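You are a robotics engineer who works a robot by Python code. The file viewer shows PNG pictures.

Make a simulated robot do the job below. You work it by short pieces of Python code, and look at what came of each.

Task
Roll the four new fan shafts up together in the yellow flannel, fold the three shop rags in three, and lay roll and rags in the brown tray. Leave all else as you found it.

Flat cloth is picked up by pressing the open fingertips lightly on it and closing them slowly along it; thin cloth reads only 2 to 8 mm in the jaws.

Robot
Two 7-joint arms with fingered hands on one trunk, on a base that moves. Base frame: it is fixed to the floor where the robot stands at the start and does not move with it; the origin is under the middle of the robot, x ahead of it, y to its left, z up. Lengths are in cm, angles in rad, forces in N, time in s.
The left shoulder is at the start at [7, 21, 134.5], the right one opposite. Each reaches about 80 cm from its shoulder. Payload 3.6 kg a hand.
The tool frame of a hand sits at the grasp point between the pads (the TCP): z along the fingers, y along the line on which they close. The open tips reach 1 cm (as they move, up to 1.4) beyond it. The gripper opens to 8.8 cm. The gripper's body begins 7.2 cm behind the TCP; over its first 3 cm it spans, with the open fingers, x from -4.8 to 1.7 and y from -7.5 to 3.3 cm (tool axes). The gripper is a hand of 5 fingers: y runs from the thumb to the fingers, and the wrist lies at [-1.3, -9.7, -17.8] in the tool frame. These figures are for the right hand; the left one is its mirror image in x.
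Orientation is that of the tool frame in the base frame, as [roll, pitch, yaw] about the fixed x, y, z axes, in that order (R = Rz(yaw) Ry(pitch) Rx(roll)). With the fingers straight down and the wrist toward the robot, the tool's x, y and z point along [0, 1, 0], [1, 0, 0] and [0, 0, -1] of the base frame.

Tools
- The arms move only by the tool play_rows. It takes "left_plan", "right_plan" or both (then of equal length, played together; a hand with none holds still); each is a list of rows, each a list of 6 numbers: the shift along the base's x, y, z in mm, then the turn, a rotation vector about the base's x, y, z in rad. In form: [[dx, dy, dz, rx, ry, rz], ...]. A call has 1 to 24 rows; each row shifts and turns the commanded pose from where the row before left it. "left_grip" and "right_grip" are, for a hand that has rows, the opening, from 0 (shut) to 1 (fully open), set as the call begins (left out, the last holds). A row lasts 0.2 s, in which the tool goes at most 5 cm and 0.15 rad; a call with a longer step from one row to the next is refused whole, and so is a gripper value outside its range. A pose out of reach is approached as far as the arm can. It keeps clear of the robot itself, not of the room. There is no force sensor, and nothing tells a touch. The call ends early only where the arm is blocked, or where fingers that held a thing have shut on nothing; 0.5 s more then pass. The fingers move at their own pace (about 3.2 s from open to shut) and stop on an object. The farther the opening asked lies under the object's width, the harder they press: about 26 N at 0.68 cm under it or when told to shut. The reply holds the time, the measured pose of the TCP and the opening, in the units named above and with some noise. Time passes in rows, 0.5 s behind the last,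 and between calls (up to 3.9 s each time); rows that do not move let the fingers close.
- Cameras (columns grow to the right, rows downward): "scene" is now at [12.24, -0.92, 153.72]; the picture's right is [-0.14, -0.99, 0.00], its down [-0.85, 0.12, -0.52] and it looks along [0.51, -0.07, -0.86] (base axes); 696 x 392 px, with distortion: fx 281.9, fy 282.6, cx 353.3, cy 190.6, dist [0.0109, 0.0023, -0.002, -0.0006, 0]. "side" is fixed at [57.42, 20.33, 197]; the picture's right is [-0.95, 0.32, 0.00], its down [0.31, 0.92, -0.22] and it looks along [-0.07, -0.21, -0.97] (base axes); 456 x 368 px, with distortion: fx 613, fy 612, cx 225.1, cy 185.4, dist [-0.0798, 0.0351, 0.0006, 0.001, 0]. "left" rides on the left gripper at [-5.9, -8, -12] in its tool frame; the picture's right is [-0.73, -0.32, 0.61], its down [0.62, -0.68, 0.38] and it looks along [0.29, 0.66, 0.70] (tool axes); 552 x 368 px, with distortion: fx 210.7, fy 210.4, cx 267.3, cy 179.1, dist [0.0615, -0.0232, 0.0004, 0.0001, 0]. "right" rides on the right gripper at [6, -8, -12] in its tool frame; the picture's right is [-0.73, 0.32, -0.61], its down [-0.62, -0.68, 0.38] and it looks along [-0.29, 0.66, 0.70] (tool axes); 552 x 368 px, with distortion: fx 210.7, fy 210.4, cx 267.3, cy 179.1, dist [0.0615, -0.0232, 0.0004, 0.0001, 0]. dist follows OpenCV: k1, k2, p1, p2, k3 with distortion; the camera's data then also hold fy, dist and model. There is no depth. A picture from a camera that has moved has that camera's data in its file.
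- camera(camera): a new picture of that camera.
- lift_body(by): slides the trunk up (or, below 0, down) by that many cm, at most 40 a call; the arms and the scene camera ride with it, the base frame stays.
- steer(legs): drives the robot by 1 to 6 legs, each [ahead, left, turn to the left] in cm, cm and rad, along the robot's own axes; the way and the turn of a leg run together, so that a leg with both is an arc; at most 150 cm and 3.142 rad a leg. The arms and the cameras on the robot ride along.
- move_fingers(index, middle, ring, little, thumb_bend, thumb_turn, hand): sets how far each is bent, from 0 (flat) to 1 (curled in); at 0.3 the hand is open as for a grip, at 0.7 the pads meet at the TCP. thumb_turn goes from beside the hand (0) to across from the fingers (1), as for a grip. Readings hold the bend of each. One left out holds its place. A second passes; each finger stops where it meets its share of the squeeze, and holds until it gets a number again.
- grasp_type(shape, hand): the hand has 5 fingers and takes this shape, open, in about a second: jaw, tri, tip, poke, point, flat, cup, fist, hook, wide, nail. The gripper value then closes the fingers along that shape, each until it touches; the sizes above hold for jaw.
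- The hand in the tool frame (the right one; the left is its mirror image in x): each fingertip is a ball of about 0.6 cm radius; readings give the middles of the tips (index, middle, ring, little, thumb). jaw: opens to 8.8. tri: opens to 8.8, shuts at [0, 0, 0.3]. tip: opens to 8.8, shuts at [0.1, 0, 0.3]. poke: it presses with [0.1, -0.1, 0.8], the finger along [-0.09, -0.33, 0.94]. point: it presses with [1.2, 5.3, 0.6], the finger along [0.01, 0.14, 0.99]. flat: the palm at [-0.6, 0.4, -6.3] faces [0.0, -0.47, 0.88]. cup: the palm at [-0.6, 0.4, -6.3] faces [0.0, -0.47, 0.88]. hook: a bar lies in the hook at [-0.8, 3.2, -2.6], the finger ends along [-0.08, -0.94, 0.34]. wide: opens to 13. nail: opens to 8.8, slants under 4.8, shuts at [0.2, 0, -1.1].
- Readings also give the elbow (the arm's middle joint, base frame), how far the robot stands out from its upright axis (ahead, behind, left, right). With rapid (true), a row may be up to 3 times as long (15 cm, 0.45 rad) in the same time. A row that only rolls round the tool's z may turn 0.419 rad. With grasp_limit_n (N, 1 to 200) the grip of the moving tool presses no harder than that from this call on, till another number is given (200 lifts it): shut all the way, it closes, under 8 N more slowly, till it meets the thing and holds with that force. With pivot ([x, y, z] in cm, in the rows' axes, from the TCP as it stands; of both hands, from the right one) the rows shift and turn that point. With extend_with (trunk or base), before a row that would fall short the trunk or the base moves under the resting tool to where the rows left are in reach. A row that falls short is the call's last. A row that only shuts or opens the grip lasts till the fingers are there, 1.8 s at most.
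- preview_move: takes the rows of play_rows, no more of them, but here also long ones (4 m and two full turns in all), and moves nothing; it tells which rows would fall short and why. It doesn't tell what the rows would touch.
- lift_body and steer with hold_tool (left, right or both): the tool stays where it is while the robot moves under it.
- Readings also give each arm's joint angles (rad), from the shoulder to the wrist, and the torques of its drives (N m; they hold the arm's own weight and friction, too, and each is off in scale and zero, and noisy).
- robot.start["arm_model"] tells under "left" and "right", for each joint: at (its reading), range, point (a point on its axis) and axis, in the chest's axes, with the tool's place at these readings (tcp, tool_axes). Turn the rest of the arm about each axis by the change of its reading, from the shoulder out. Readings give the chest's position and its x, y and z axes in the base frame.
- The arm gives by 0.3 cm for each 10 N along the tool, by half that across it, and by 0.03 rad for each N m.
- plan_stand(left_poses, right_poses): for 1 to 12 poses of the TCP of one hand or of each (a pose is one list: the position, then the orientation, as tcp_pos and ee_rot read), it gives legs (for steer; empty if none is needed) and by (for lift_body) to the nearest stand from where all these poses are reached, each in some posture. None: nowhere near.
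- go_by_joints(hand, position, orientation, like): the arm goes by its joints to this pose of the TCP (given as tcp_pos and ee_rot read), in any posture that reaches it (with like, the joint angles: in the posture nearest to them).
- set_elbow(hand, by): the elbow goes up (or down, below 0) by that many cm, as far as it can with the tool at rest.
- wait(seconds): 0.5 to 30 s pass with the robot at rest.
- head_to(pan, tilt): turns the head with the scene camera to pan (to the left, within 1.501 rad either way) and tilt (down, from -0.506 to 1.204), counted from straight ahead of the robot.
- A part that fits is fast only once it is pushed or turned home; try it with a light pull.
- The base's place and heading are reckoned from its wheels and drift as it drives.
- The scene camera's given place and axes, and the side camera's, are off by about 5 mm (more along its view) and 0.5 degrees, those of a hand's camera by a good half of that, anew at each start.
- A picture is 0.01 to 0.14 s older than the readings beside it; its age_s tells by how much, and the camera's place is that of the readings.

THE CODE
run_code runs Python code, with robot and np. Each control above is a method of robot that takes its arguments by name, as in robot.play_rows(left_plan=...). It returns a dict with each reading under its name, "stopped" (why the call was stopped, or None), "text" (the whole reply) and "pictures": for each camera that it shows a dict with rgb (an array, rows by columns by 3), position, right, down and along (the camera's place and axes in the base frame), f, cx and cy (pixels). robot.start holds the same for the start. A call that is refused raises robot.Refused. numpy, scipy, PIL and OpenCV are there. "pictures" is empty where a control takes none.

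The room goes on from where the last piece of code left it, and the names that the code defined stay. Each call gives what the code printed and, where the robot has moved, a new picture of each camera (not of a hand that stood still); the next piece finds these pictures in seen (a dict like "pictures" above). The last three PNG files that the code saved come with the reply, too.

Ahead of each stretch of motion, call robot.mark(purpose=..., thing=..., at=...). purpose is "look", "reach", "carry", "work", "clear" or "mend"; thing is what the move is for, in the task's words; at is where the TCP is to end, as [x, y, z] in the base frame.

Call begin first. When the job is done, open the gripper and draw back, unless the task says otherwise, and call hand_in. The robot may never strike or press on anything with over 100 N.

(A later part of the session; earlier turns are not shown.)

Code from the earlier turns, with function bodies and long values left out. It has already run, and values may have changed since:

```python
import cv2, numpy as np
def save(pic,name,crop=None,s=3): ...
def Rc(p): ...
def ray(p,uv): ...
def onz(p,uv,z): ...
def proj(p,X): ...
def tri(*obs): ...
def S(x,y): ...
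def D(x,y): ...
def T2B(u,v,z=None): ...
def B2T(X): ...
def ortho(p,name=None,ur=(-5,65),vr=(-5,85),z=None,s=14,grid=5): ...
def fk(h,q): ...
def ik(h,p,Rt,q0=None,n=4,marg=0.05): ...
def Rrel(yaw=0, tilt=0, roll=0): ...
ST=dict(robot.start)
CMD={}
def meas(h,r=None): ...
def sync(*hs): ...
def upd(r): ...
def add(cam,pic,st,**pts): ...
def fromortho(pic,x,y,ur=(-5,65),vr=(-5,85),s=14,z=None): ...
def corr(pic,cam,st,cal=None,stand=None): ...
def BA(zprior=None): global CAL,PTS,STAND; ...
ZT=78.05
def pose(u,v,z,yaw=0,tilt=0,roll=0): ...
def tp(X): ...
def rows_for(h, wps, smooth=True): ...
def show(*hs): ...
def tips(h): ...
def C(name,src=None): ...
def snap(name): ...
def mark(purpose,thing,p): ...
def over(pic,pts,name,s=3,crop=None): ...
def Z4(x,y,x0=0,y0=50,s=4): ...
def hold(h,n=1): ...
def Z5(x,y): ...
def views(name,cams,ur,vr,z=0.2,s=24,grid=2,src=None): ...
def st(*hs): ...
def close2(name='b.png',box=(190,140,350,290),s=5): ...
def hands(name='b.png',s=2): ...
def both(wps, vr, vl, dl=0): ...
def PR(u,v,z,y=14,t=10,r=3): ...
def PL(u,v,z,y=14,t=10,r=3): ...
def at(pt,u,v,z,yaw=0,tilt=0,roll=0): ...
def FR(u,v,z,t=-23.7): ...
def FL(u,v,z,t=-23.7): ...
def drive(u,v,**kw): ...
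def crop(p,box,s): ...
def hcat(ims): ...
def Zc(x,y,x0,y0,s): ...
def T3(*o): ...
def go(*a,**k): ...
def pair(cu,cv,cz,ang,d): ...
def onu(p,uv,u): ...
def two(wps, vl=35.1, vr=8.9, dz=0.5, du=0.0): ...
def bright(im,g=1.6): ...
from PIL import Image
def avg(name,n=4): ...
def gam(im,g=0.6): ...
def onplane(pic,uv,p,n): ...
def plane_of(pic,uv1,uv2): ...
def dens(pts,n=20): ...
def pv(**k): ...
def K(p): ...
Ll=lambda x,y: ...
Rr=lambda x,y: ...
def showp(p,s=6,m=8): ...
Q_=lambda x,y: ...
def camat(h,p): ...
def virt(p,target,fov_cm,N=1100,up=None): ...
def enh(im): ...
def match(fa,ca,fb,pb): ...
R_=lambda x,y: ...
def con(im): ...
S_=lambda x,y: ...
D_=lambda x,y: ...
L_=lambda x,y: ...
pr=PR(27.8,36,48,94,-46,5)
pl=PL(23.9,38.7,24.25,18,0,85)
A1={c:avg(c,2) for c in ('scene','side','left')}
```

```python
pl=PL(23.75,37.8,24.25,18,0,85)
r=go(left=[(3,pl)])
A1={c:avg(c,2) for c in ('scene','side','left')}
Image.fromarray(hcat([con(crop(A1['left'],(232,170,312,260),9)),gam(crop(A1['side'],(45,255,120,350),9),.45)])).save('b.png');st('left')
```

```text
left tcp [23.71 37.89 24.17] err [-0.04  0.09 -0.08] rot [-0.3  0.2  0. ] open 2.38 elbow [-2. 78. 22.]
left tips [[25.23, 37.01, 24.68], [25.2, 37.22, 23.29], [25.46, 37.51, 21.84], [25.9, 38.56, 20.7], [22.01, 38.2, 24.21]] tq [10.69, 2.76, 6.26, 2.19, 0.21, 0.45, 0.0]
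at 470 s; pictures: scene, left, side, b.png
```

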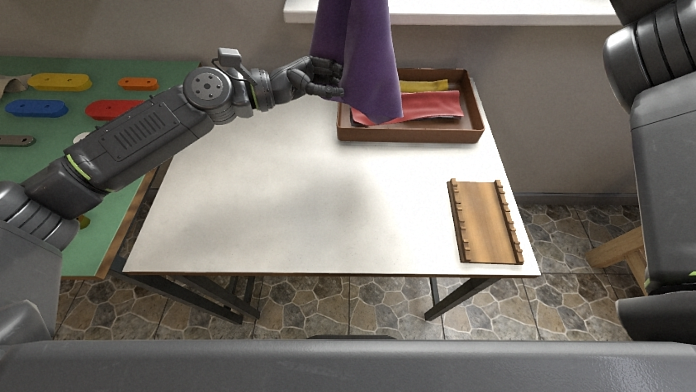

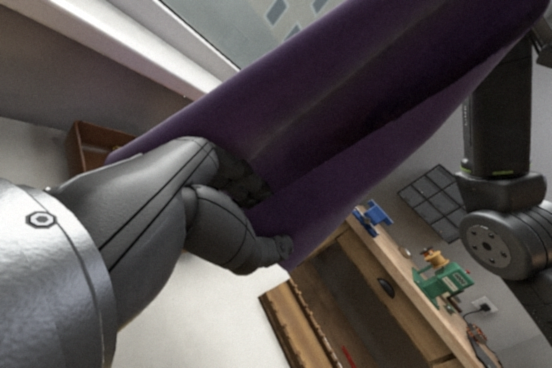

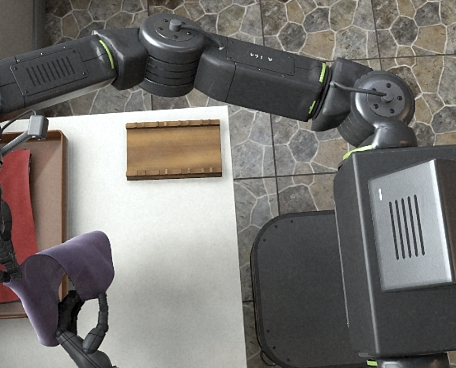

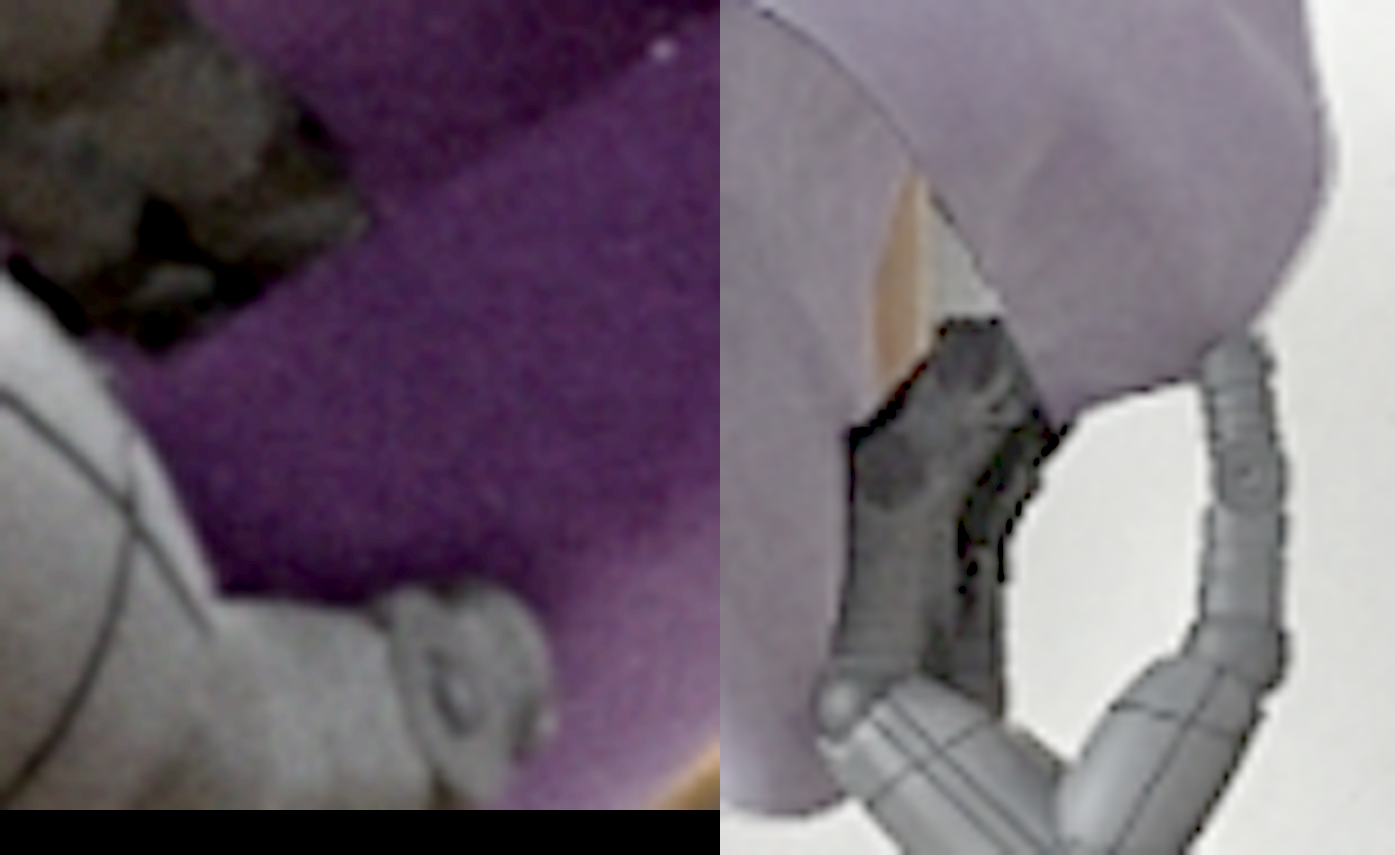

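```python
pl=PL(23.85,38.25,24.25,20,0,85)
r=go(left=[(2,pl),(4,pl)],lg=0,grasp_limit_n=7)
A1={c:avg(c,2) for c in ('scene','side','left')}
Image.fromarray(hcat([con(crop(A1['left'],(232,170,312,260),9)),gam(crop(A1['side'],(45,255,120,350),9),.45)])).save('b.png');st('left')
```

```text
left tcp [23.84 38.32 24.16] err [-0.01  0.07 -0.09] rot [-0.   0.2  0.3] open 0.0 elbow [-2. 77. 22.]
left tips [[23.74, 37.95, 24.6], [23.7, 37.88, 23.1], [23.73, 38.49, 21.82], [24.23, 39.5, 20.78], [22.85, 38.2, 24.02]] tq [10.59, 2.32, 5.63, 2.19, 0.33, 0.38, -0.01]
at 473 s; pictures: scene, left, side, b.png
```

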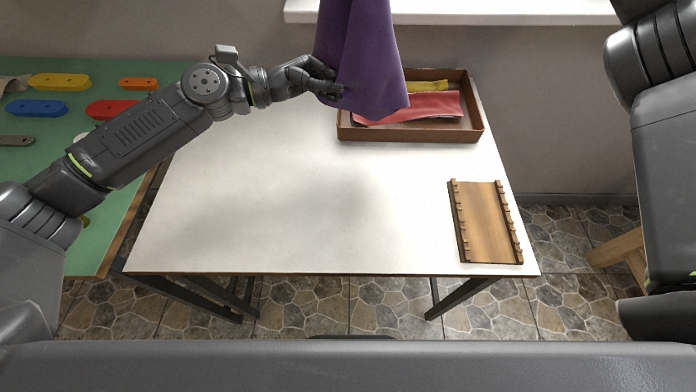

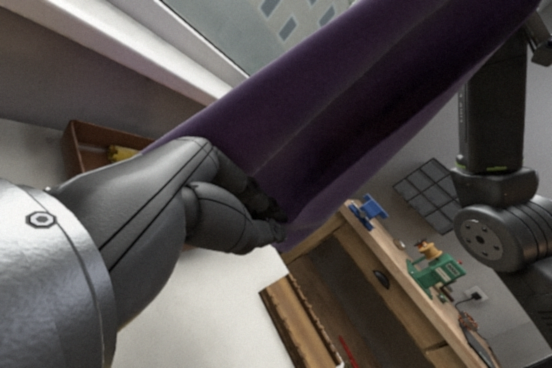

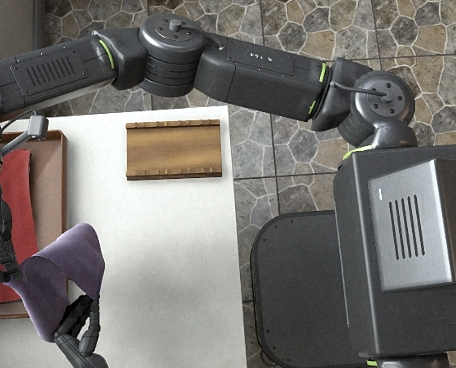

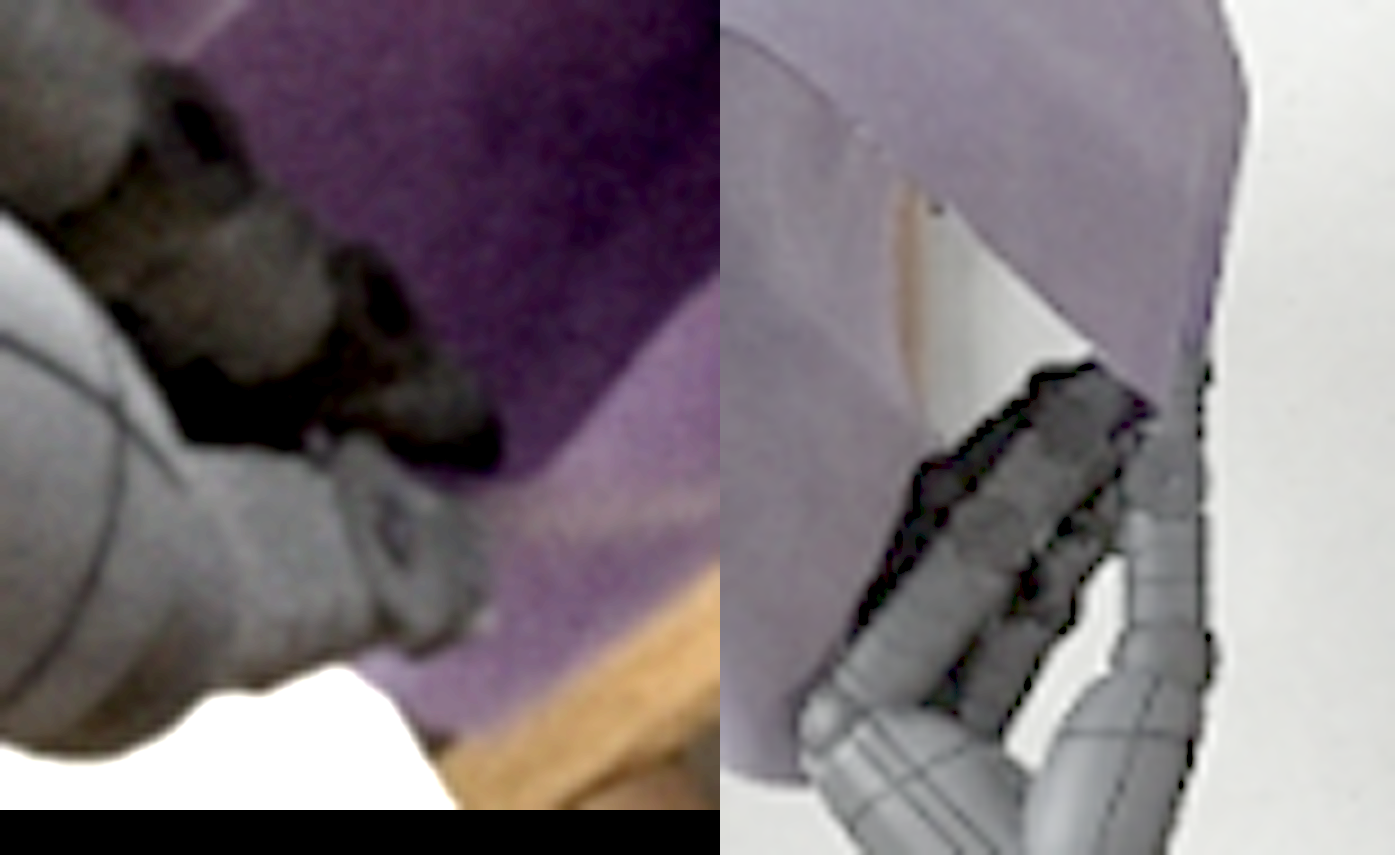

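```python
A1={c:avg(c,8) for c in ('scene','side','left')}
x=crop(A1['left'],(245,190,315,260),12).astype(np.float32)
Image.fromarray(hcat([np.clip((np.clip(x-4,0,255)/75.)**.7*255,0,255).astype(np.uint8),gam(crop(A1['side'],(75,275,115,325),16),.5)])).save('b.png')
Image.fromarray(con(crop(A1['scene'],(315,65,365,115),16))).save('a.png')
print(ST['left_bend'])
```

```text
[0.71, 0.71, 0.72, 0.72, 0.7, 1.0]
at 474 s; pictures: b.png, a.png
```

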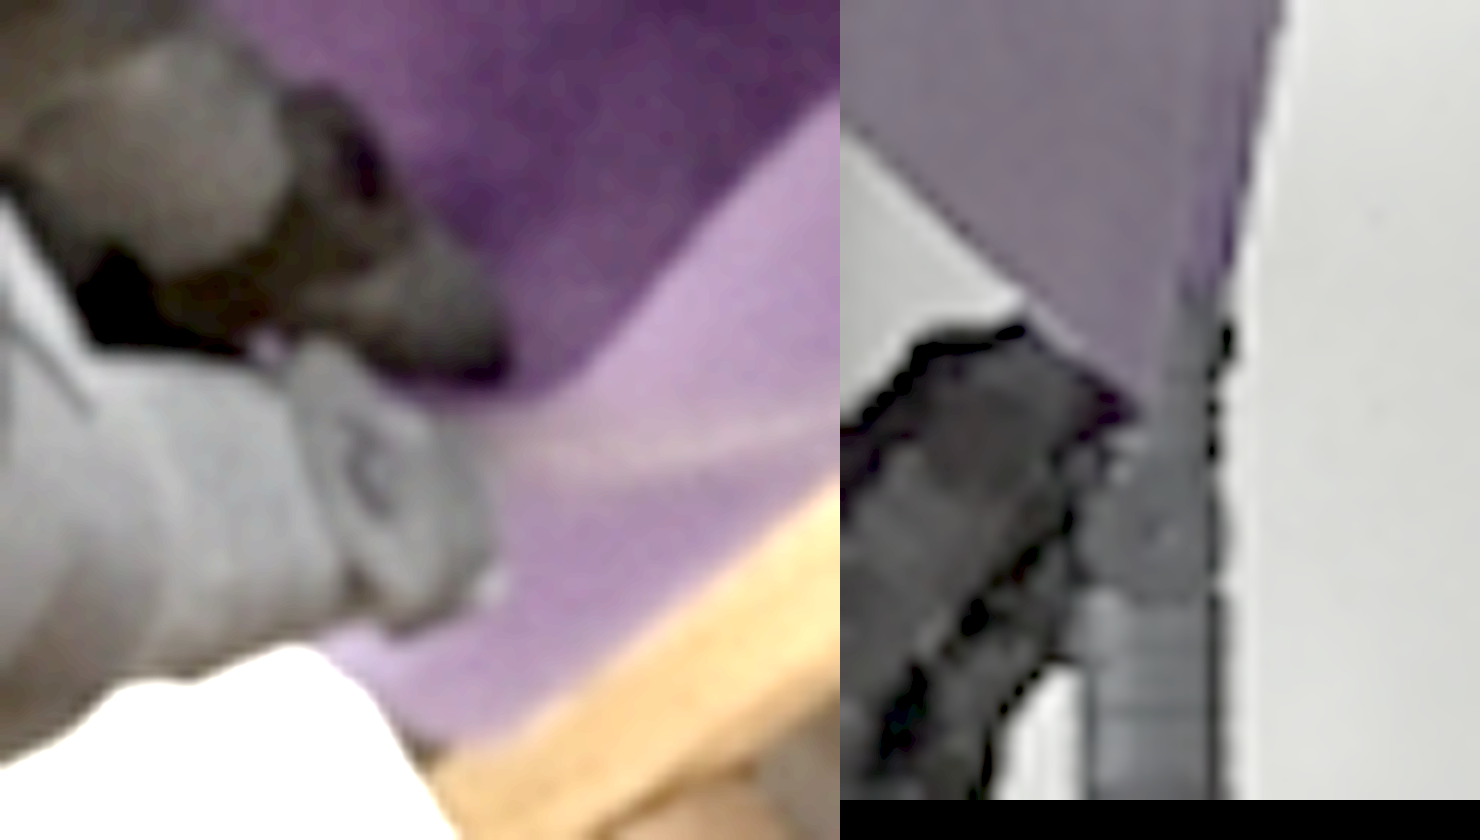

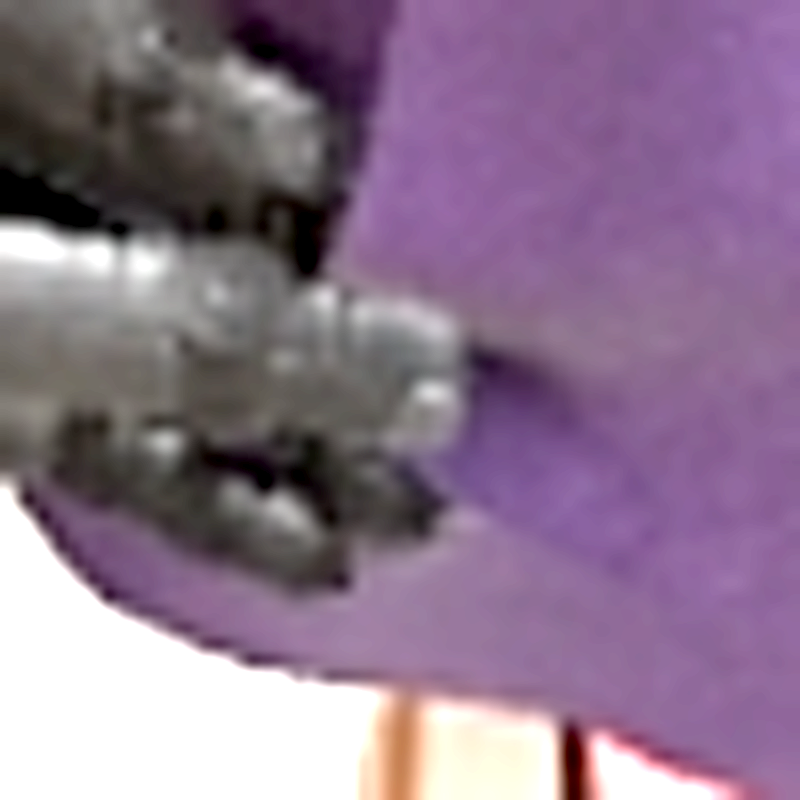

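```python
show()
print(CMD)
```

```text
left tcp [23.84 38.32 24.16] err [-0.01  0.07 -0.09] rot [-0.   0.2  0.3] open 0.0 elbow [-2. 77. 22.]
right tcp [27.75 36.09 47.99] err [-0.05  0.09 -0.01] rot [ 0.1 -0.  -0.3] open 0.0 elbow [ 8.  6. 39.]
{'left': (array([ 75.66,   9.96, 102.3 ]), array([[ 0.05,  0.82, -0.57],
       [ 0.07, -0.57, -0.82],
       [-1.  , -0.  , -0.09]])), 'right': (array([ 78.91,   6.79, 126.05]), array([[-0.99,  0.13,  0.05],
       [ 0.12,  0.68,  0.72],
       [ 0.06,  0.72, -0.69]]))}
at 474 s; pictures: none, as the robot has not moved
```

```python
a=snap('scene');b=snap('side')
Image.fromarray(cv2.resize(a['rgb'],None,fx=2,fy=2,interpolation=cv2.INTER_CUBIC)).save('a.png')
Image.fromarray(cv2.resize(b['rgb'],None,fx=2,fy=2,interpolation=cv2.INTER_CUBIC)).save('c.png')
close2('b.png',(150,110,350,300),4)
```

```text
at 474 s; pictures: a.png, c.png, b.png
```

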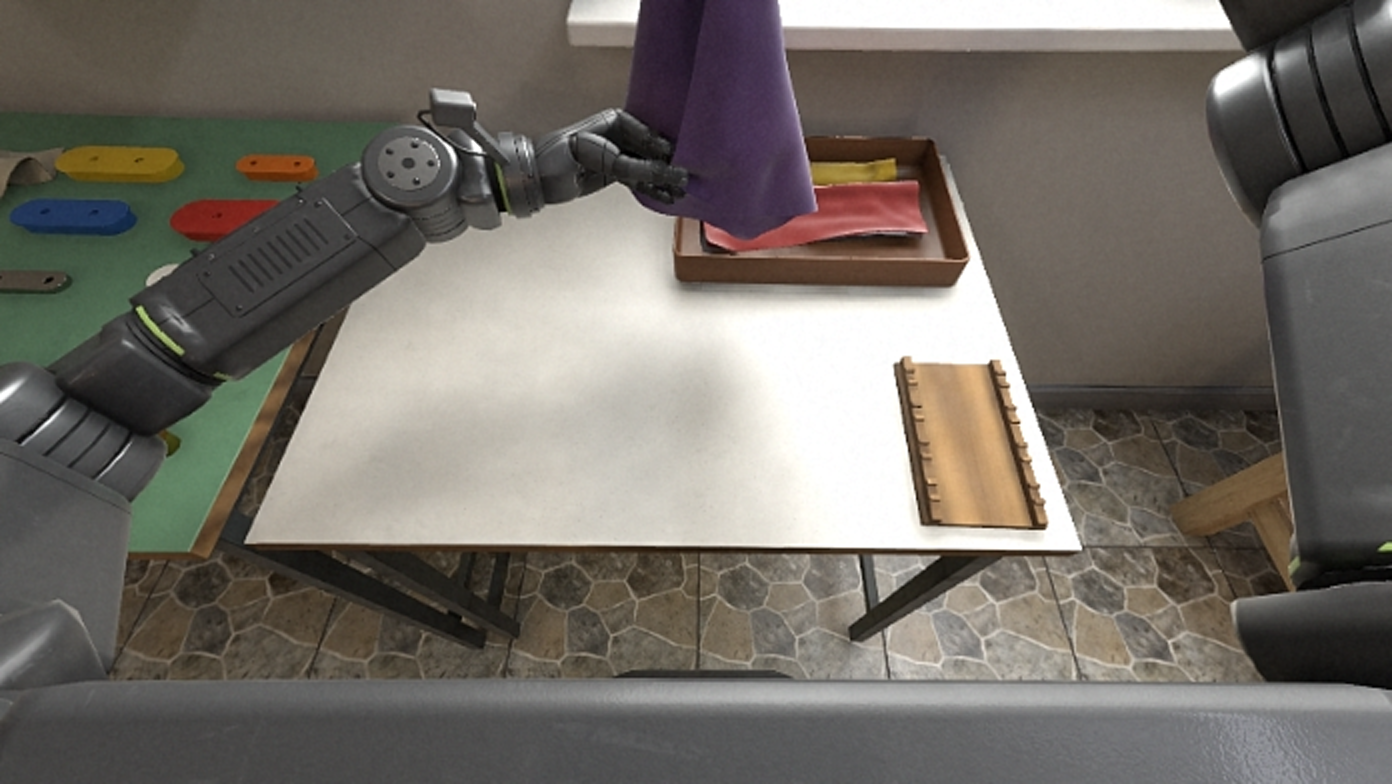

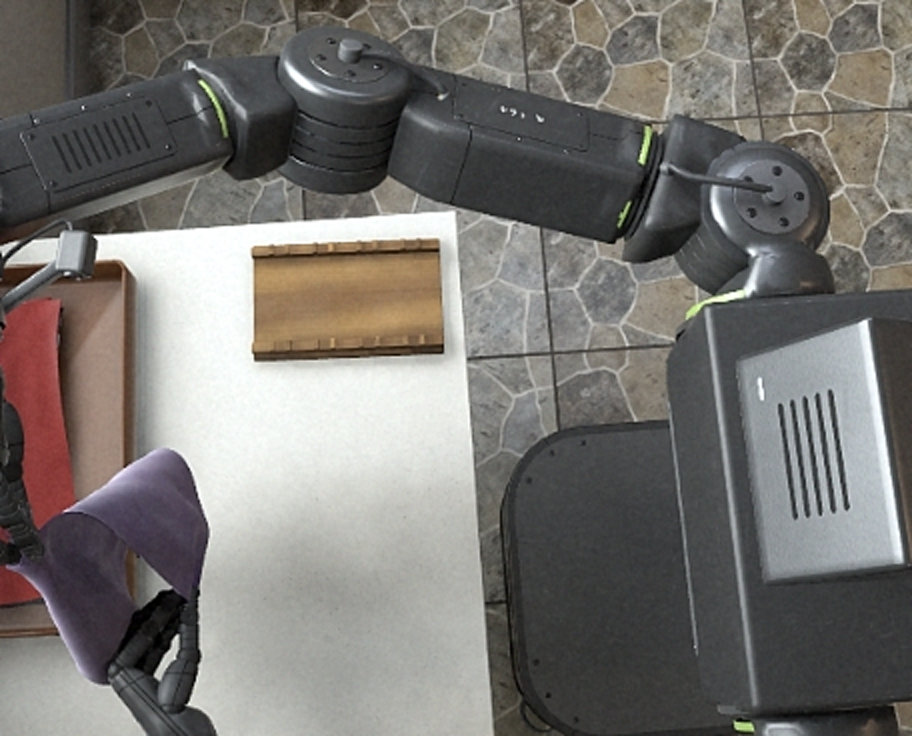

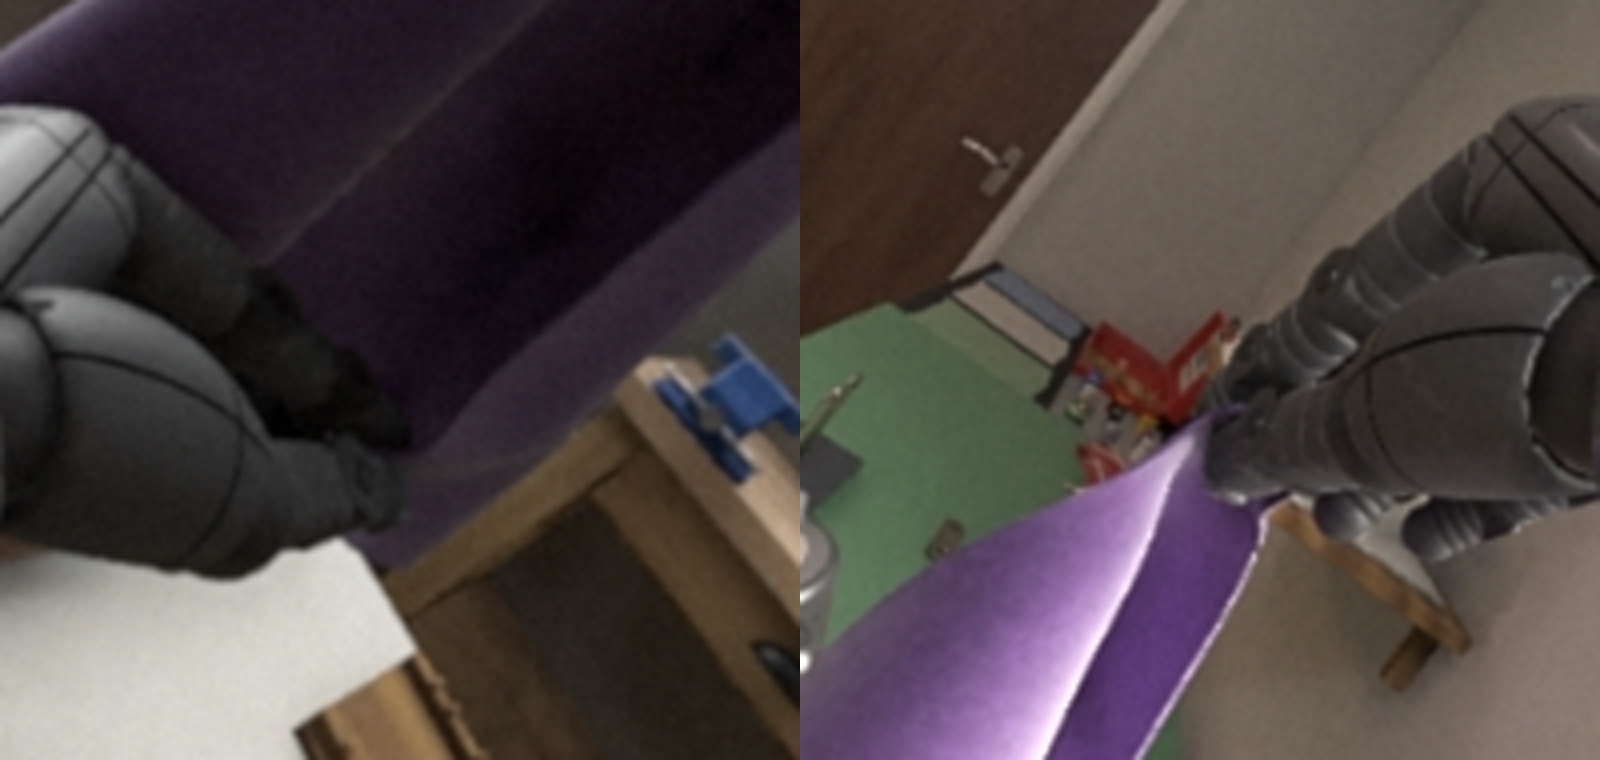

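```python
def sw(wps):
    L=[];R=[]
    for n,pr,lo,ro in wps:
        l,r=pair(*pr);L.append((n,PL(*l,*lo)));R.append((n,PR(*r,*ro)))
    return dict(left=L,right=R)
W=[(5,(26,35,38,-72,24.8),(12,-8,72),(78,-46,5)),
   (5,(27,31,39.5,-48,25.3),(6,-18,55),(57,-45,6)),
   (5,(28.5,26,39.8,-22,25.6),(6,-30,33),(33,-43,8)),
   (7,(30,22,39.5,0,25.9),(10,-40,10),(10,-40,10))]
S=sw(W)
print(pv(**S))
pl,ps_l=rows_for('left',S['left'],True);pr_,ps_r=rows_for('right',S['right'],True)
for a,b in zip(ps_l,ps_r): print(tp(a[0]),tp(b[0]),round(float(np.linalg.norm(a[0]-b[0])),1))
```

```text
['every row is in reach']
[24.15 38.32 24.41] [27.47 35.56 48.33] 24.3
[24.61 38.42 24.74] [27.01 34.75 48.79] 24.4
[25.14 38.56 25.18] [26.53 33.66 49.27] 24.6
[25.63 38.7  25.68] [26.15 32.43 49.64] 24.8
[26.   38.83 26.21] [26.   31.17 49.79] 24.8
[26.24 38.98 26.81] [26.07 29.75 49.75] 24.7
[26.43 39.14 27.54] [26.24 28.05 49.62] 24.7
[26.61 39.3  28.35] [26.48 26.21 49.43] 24.8
[26.79 39.42 29.22] [26.74 24.33 49.18] 25.0
[27.   39.46 30.1 ] [27.   22.54 48.9 ] 25.3
[27.27 39.36 31.04] [27.27 20.74 48.39] 25.5
[27.58 39.07 32.07] [27.58 18.85 47.55] 25.5
[27.91 38.69 33.13] [27.91 17.02 46.54] 25.5
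[28.22 38.26 34.13] [28.22 15.4  45.5 ] 25.5
[28.5  37.87 35.01] [28.5  14.13 44.59] 25.6
[28.76 37.46 35.81] [28.76 13.1  43.76] 25.6
[29.03 36.99 36.63] [29.03 12.09 42.87] 25.7
[29.3  36.49 37.43] [29.3  11.16 41.98] 25.7
[29.54 36.   38.16] [29.54 10.35 41.15] 25.8
[29.75 35.55 38.77] [29.75  9.69 40.42] 25.9
[29.91 35.19 39.23] [29.91  9.25 39.85] 25.9
[30.   34.95 39.5 ] [30.    9.05 39.5 ] 25.9
at 474 s; pictures: scene, side
```

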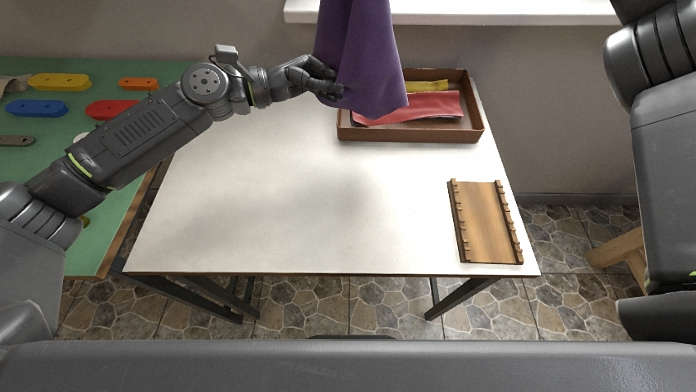

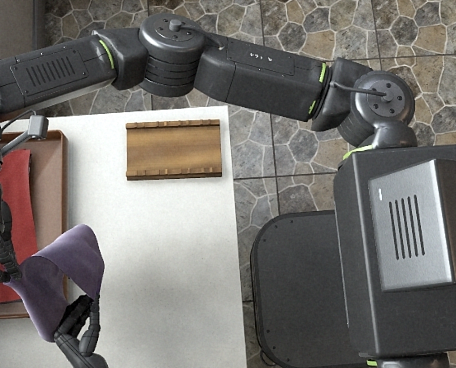

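```python
mark('carry','purple shop rag',S['left'][-1][1])
go(**S)
```

```text
left tcp [30.02 35.07 39.43] err [ 0.02  0.12 -0.07] rot [ 0.1 -0.  -0.2] open 0.0 elbow [ 6. 71. 42.]
right tcp [29.88  9.1  39.46] err [-0.12  0.05 -0.04] rot [ 0.1  0.  -0.1] open 0.0 elbow [-11. -14.  37.]
at 480 s; pictures: scene, right, left, side
```

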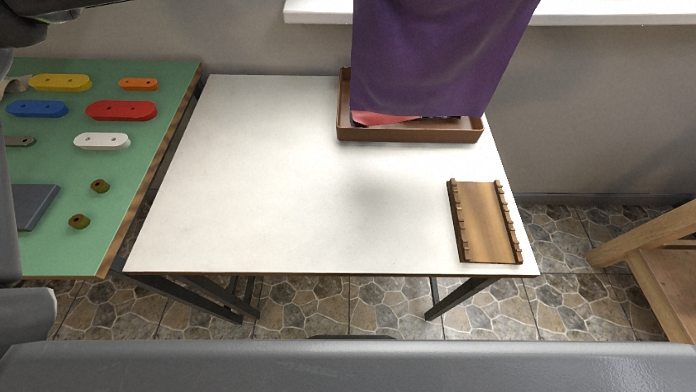

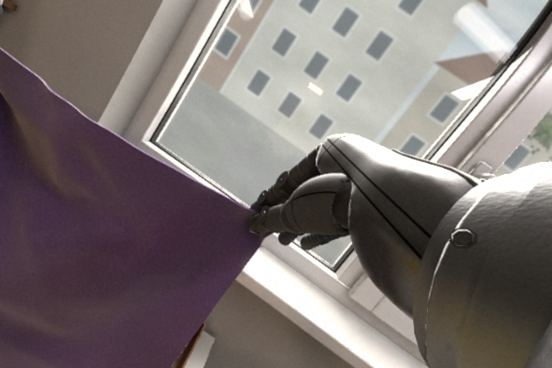

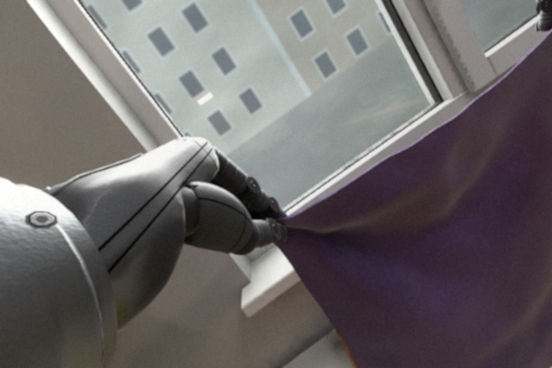

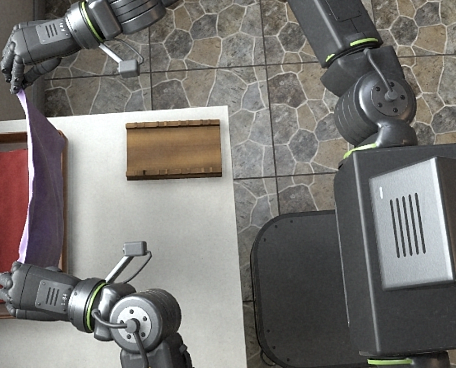

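```python
a=snap('scene');b=snap('side')
Image.fromarray(cv2.resize(a['rgb'][0:170,320:570],None,fx=5,fy=5,interpolation=cv2.INTER_CUBIC)).save('a.png')
Image.fromarray(cv2.resize(b['rgb'][40:330,0:150],None,fx=4,fy=4,interpolation=cv2.INTER_CUBIC)).save('c.png')
close2('b.png')
```

```text
at 481 s; pictures: a.png, c.png, b.png
```

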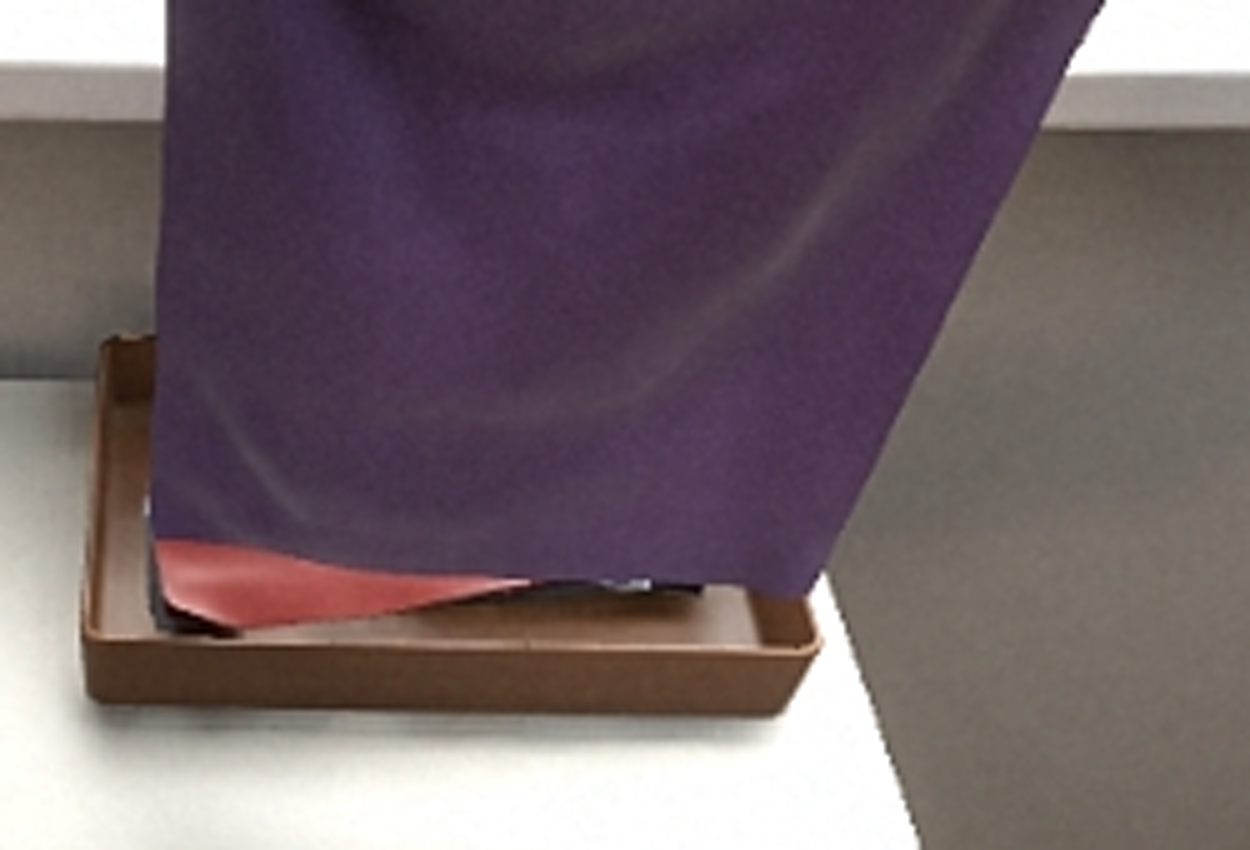

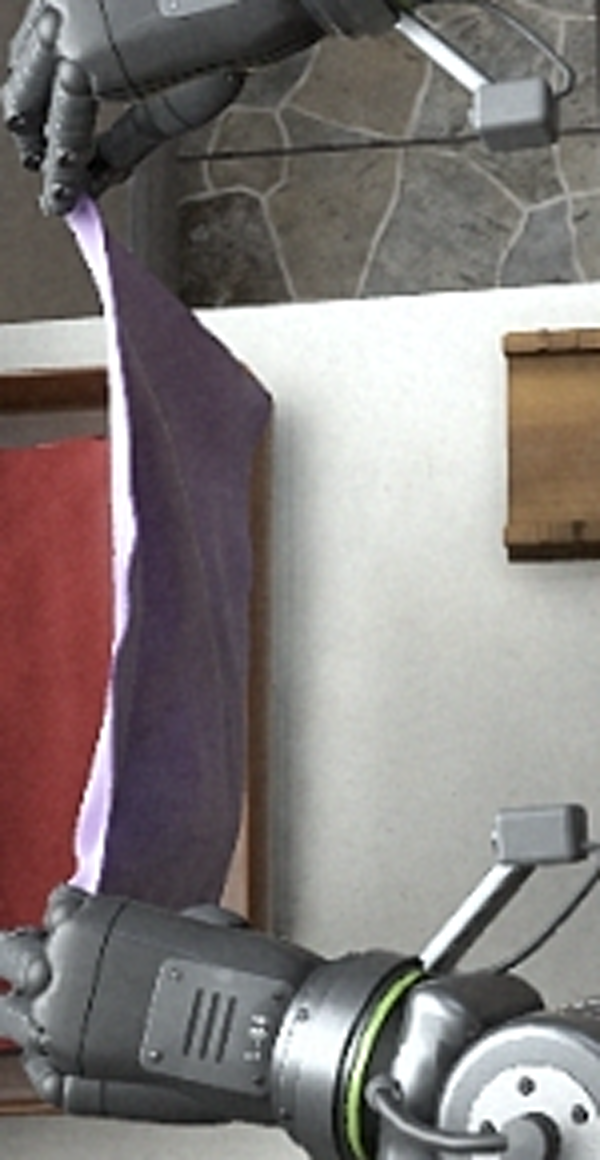

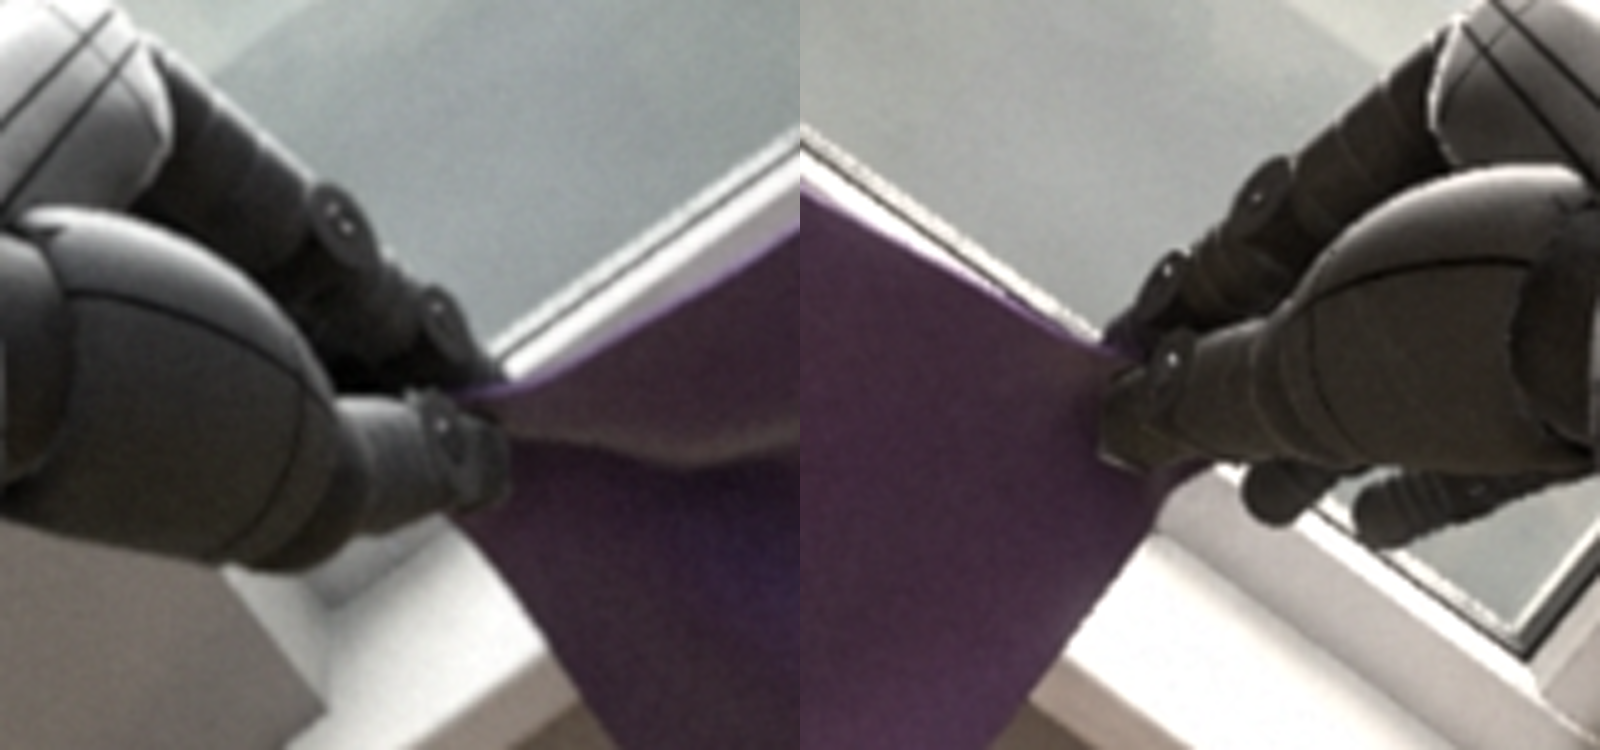

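```python
A=lambda x,y:Zc(x,y,320,0,5);B=lambda x,y:Zc(x,y,0,40,4)
T3((a,A(805,597)),(b,B(273,402)))
for p in [(155,540),(250,545),(400,575),(550,581),(700,585),(750,588),(805,597)]:
    print(p,[onu(a,A(*p),u) for u in (29,30,31,32)])
for p in [(273,402),(252,460),(250,560),(244,700),(242,820),(224,895)]:
    print(p,onz(b,B(*p),ZT+11.0))
l=snap('left');r=snap('right')
Image.fromarray(np.hstack([cv2.resize(l['rgb'],None,fx=1.5,fy=1.5,interpolation=cv2.INTER_CUBIC),cv2.resize(r['rgb'],None,fx=1.5,fy=1.5,interpolation=cv2.INTER_CUBIC)])).save('b.png')
```

```text
[29.95  8.51 11.  ] [0.23, 0.23]
(155, 540) [array([29.  , 36.26, 14.91]), array([30.  , 36.27, 14.03]), array([31.  , 36.28, 13.15]), array([32.  , 36.29, 12.28])]
(250, 545) [array([29.  , 32.41, 14.67]), array([30.  , 32.33, 13.78]), array([31.  , 32.26, 12.9 ]), array([32.  , 32.18, 12.01])]
(400, 575) [array([29.  , 26.1 , 13.09]), array([30.  , 25.88, 12.17]), array([31.  , 25.66, 11.26]), array([32.  , 25.44, 10.34])]
(550, 581) [array([29.  , 19.79, 12.77]), array([30.  , 19.43, 11.85]), array([31.  , 19.08, 10.92]), array([32.  , 18.72,  9.99])]
(700, 585) [array([29.  , 13.47, 12.55]), array([30.  , 12.97, 11.62]), array([31.  , 12.47, 10.69]), array([32.  , 11.97,  9.76])]
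(750, 588) [array([29.  , 11.32, 12.38]), array([30.  , 10.77, 11.45]), array([31.  , 10.23, 10.51]), array([32.  ,  9.68,  9.58])]
(805, 597) [array([29.  ,  8.83, 11.88]), array([30.  ,  8.22, 10.93]), array([31.  ,  7.62,  9.98]), array([32.  ,  7.01,  9.04])]
(273, 402) [ 74.16 -20.15  89.05]
(252, 460) [ 75.82 -17.78  89.05]
(250, 560) [ 77.17 -13.25  89.05]
(244, 700) [79.16 -7.09 89.05]
(242, 820) [80.71 -1.89 89.05]
(224, 895) [82.38  1.06 89.05]
at 481 s; pictures: b.png
```

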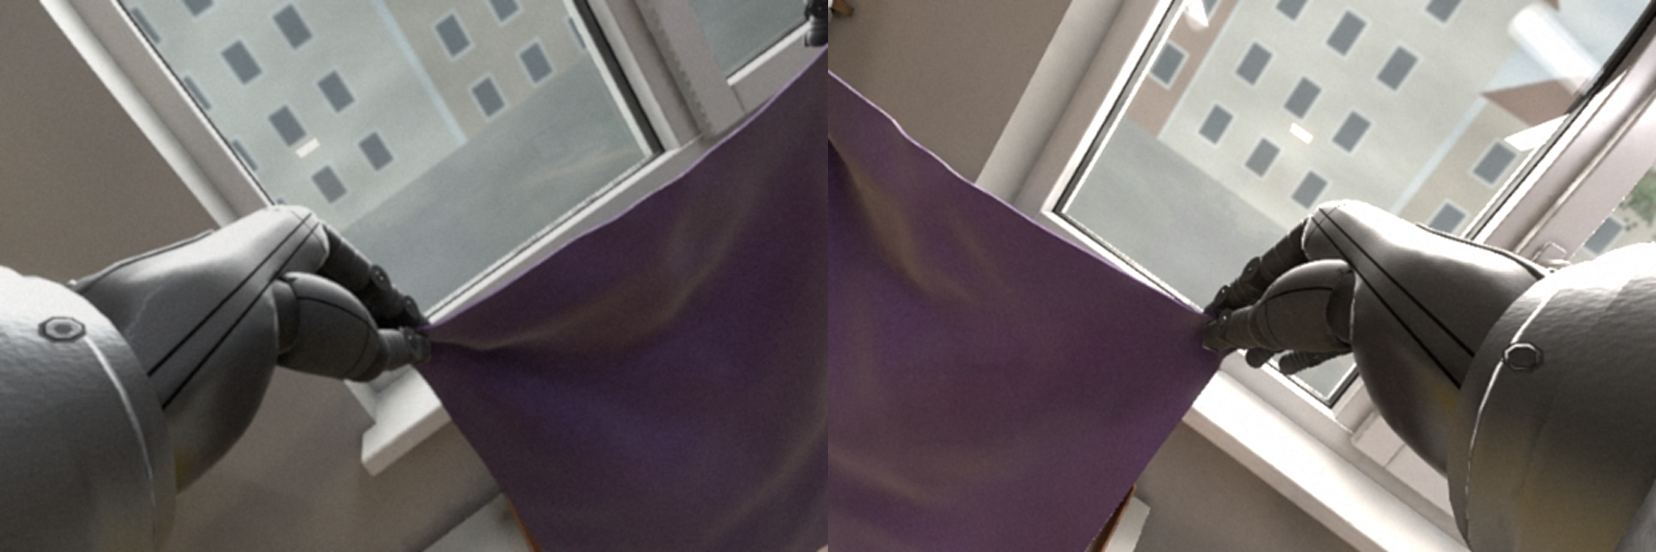

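```python
fa=lambda x,y:(a,A(x,y));fb=lambda x,y:(b,B(x,y))
print('hem');match(fa,[(155,540),(250,545),(300,560),(400,575),(550,581),(700,585),(750,588),(805,597)],fb,[(273,402),(252,460),(250,560),(244,700),(242,820),(224,895)])
fl=lambda x,y:(l,Zc(x,y,0,0,1.5));fr=lambda x,y:(r,Zc(x-828,y,0,0,1.5))
print('top');match(fl,[(425,326),(500,289),(575,240),(620,216),(680,178),(750,117),(800,70),(826,44)],fr,[(1190,310),(1120,271),(1050,228),(980,187),(940,160),(895,122),(830,72)])
```

```text
hem
(273, 402) [794. 595.] [30.02  8.74 11.02] [0.01, 0.01]
(252, 460) [724. 586.] [31.18 11.28 10.43] [0.01, 0.01]
(250, 560) [616. 583.] [31.31 16.05 10.53] [0.01, 0.01]
(244, 700) [466. 578.] [31.7  22.55 10.46] [0.02, 0.02]
(242, 820) [344. 567.] [31.72 28.05 11.06] [0.02, 0.02]
(224, 895) [268. 550.] [32.54 31.35 11.23] [0.02, 0.02]
top
(1190, 310) [826.  44.] [29.78 11.01 39.28] [0.02, 0.02]
(1120, 271) [786.  83.] [29.2  14.69 39.1 ] [0.0, 0.0]
(1050, 228) [488. 295.] [45.69 27.8  32.71] [0.0, 0.0]
(980, 187) [597. 228.] [31.41 23.94 37.73] [0.0, 0.0]
(940, 160) [604. 225.] [29.61 24.68 38.42] [0.0, 0.0]
(895, 122) [521. 275.] [30.83 28.77 38.22] [0.0, 0.0]
(830, 72) [491. 293.] [29.28 30.88 38.95] [0.0, 0.0]
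at 481 s; pictures: none, as the robot has not moved
```

```python
KP=dict(vl=34.8,vr=8.6,dz=-0.4,du=-2.3)
w1=two([(7,41.5,38.6,10,-43,4)],vl=34.85,vr=8.75,dz=-0.2,du=-1.3);w2=two([(9,48.0,33.6,10,-45,0)],**KP)
S=dict(left=w1['left']+w2['left'],right=w1['right']+w2['right'])
print(pv(**S))
mark('carry','purple shop rag',S['left'][-1][1])
go(**S)
```

```text
['every row is in reach']
left tcp [45.71 34.86 33.35] err [ 0.01  0.06 -0.05] rot [-0.  -0.   0.2] open 0.0 elbow [ 9. 63. 38.]
right tcp [47.92  8.57 33.74] err [-0.08 -0.03 -0.06] rot [ 0.   0.1 -0.2] open 0.0 elbow [ 2. -6. 36.]
at 485 s; pictures: scene, right, left, side
```

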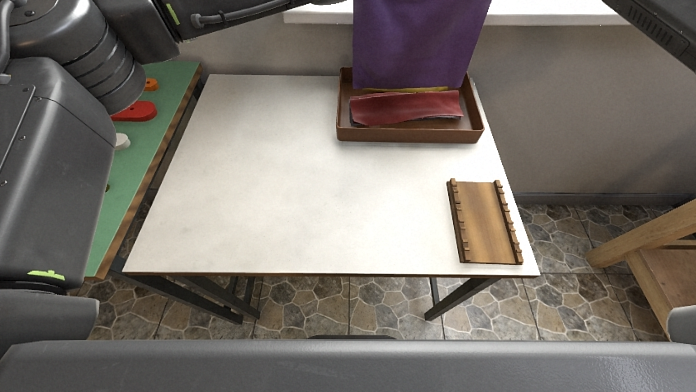

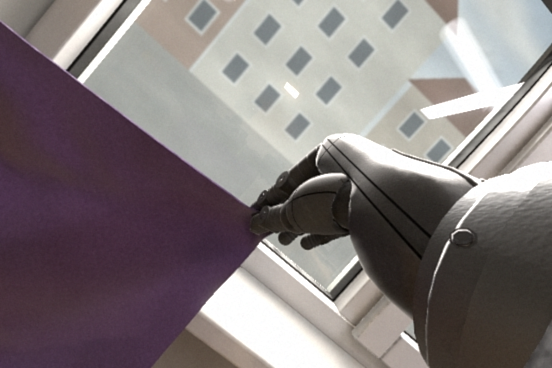

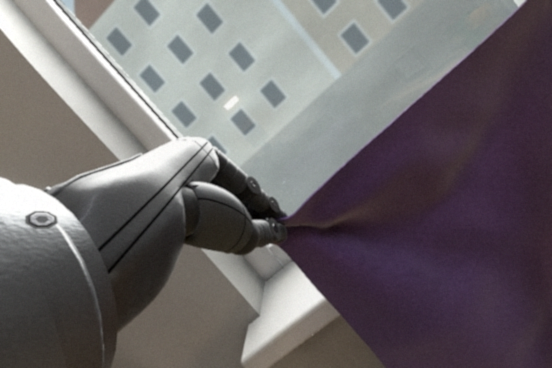

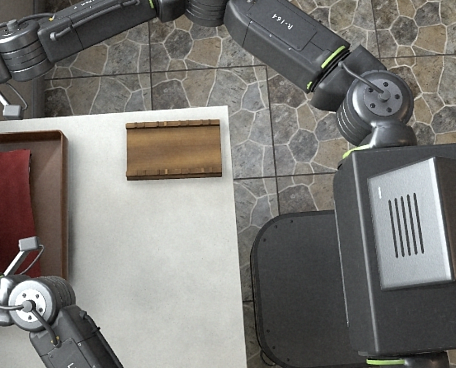

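```python
a=avg('scene',4)
Image.fromarray(cv2.resize(a['rgb'][50:150,325:495],None,fx=8,fy=8,interpolation=cv2.INTER_CUBIC)).save('a.png')
close2('b.png')
```

```text
at 485 s; pictures: a.png, b.png
```

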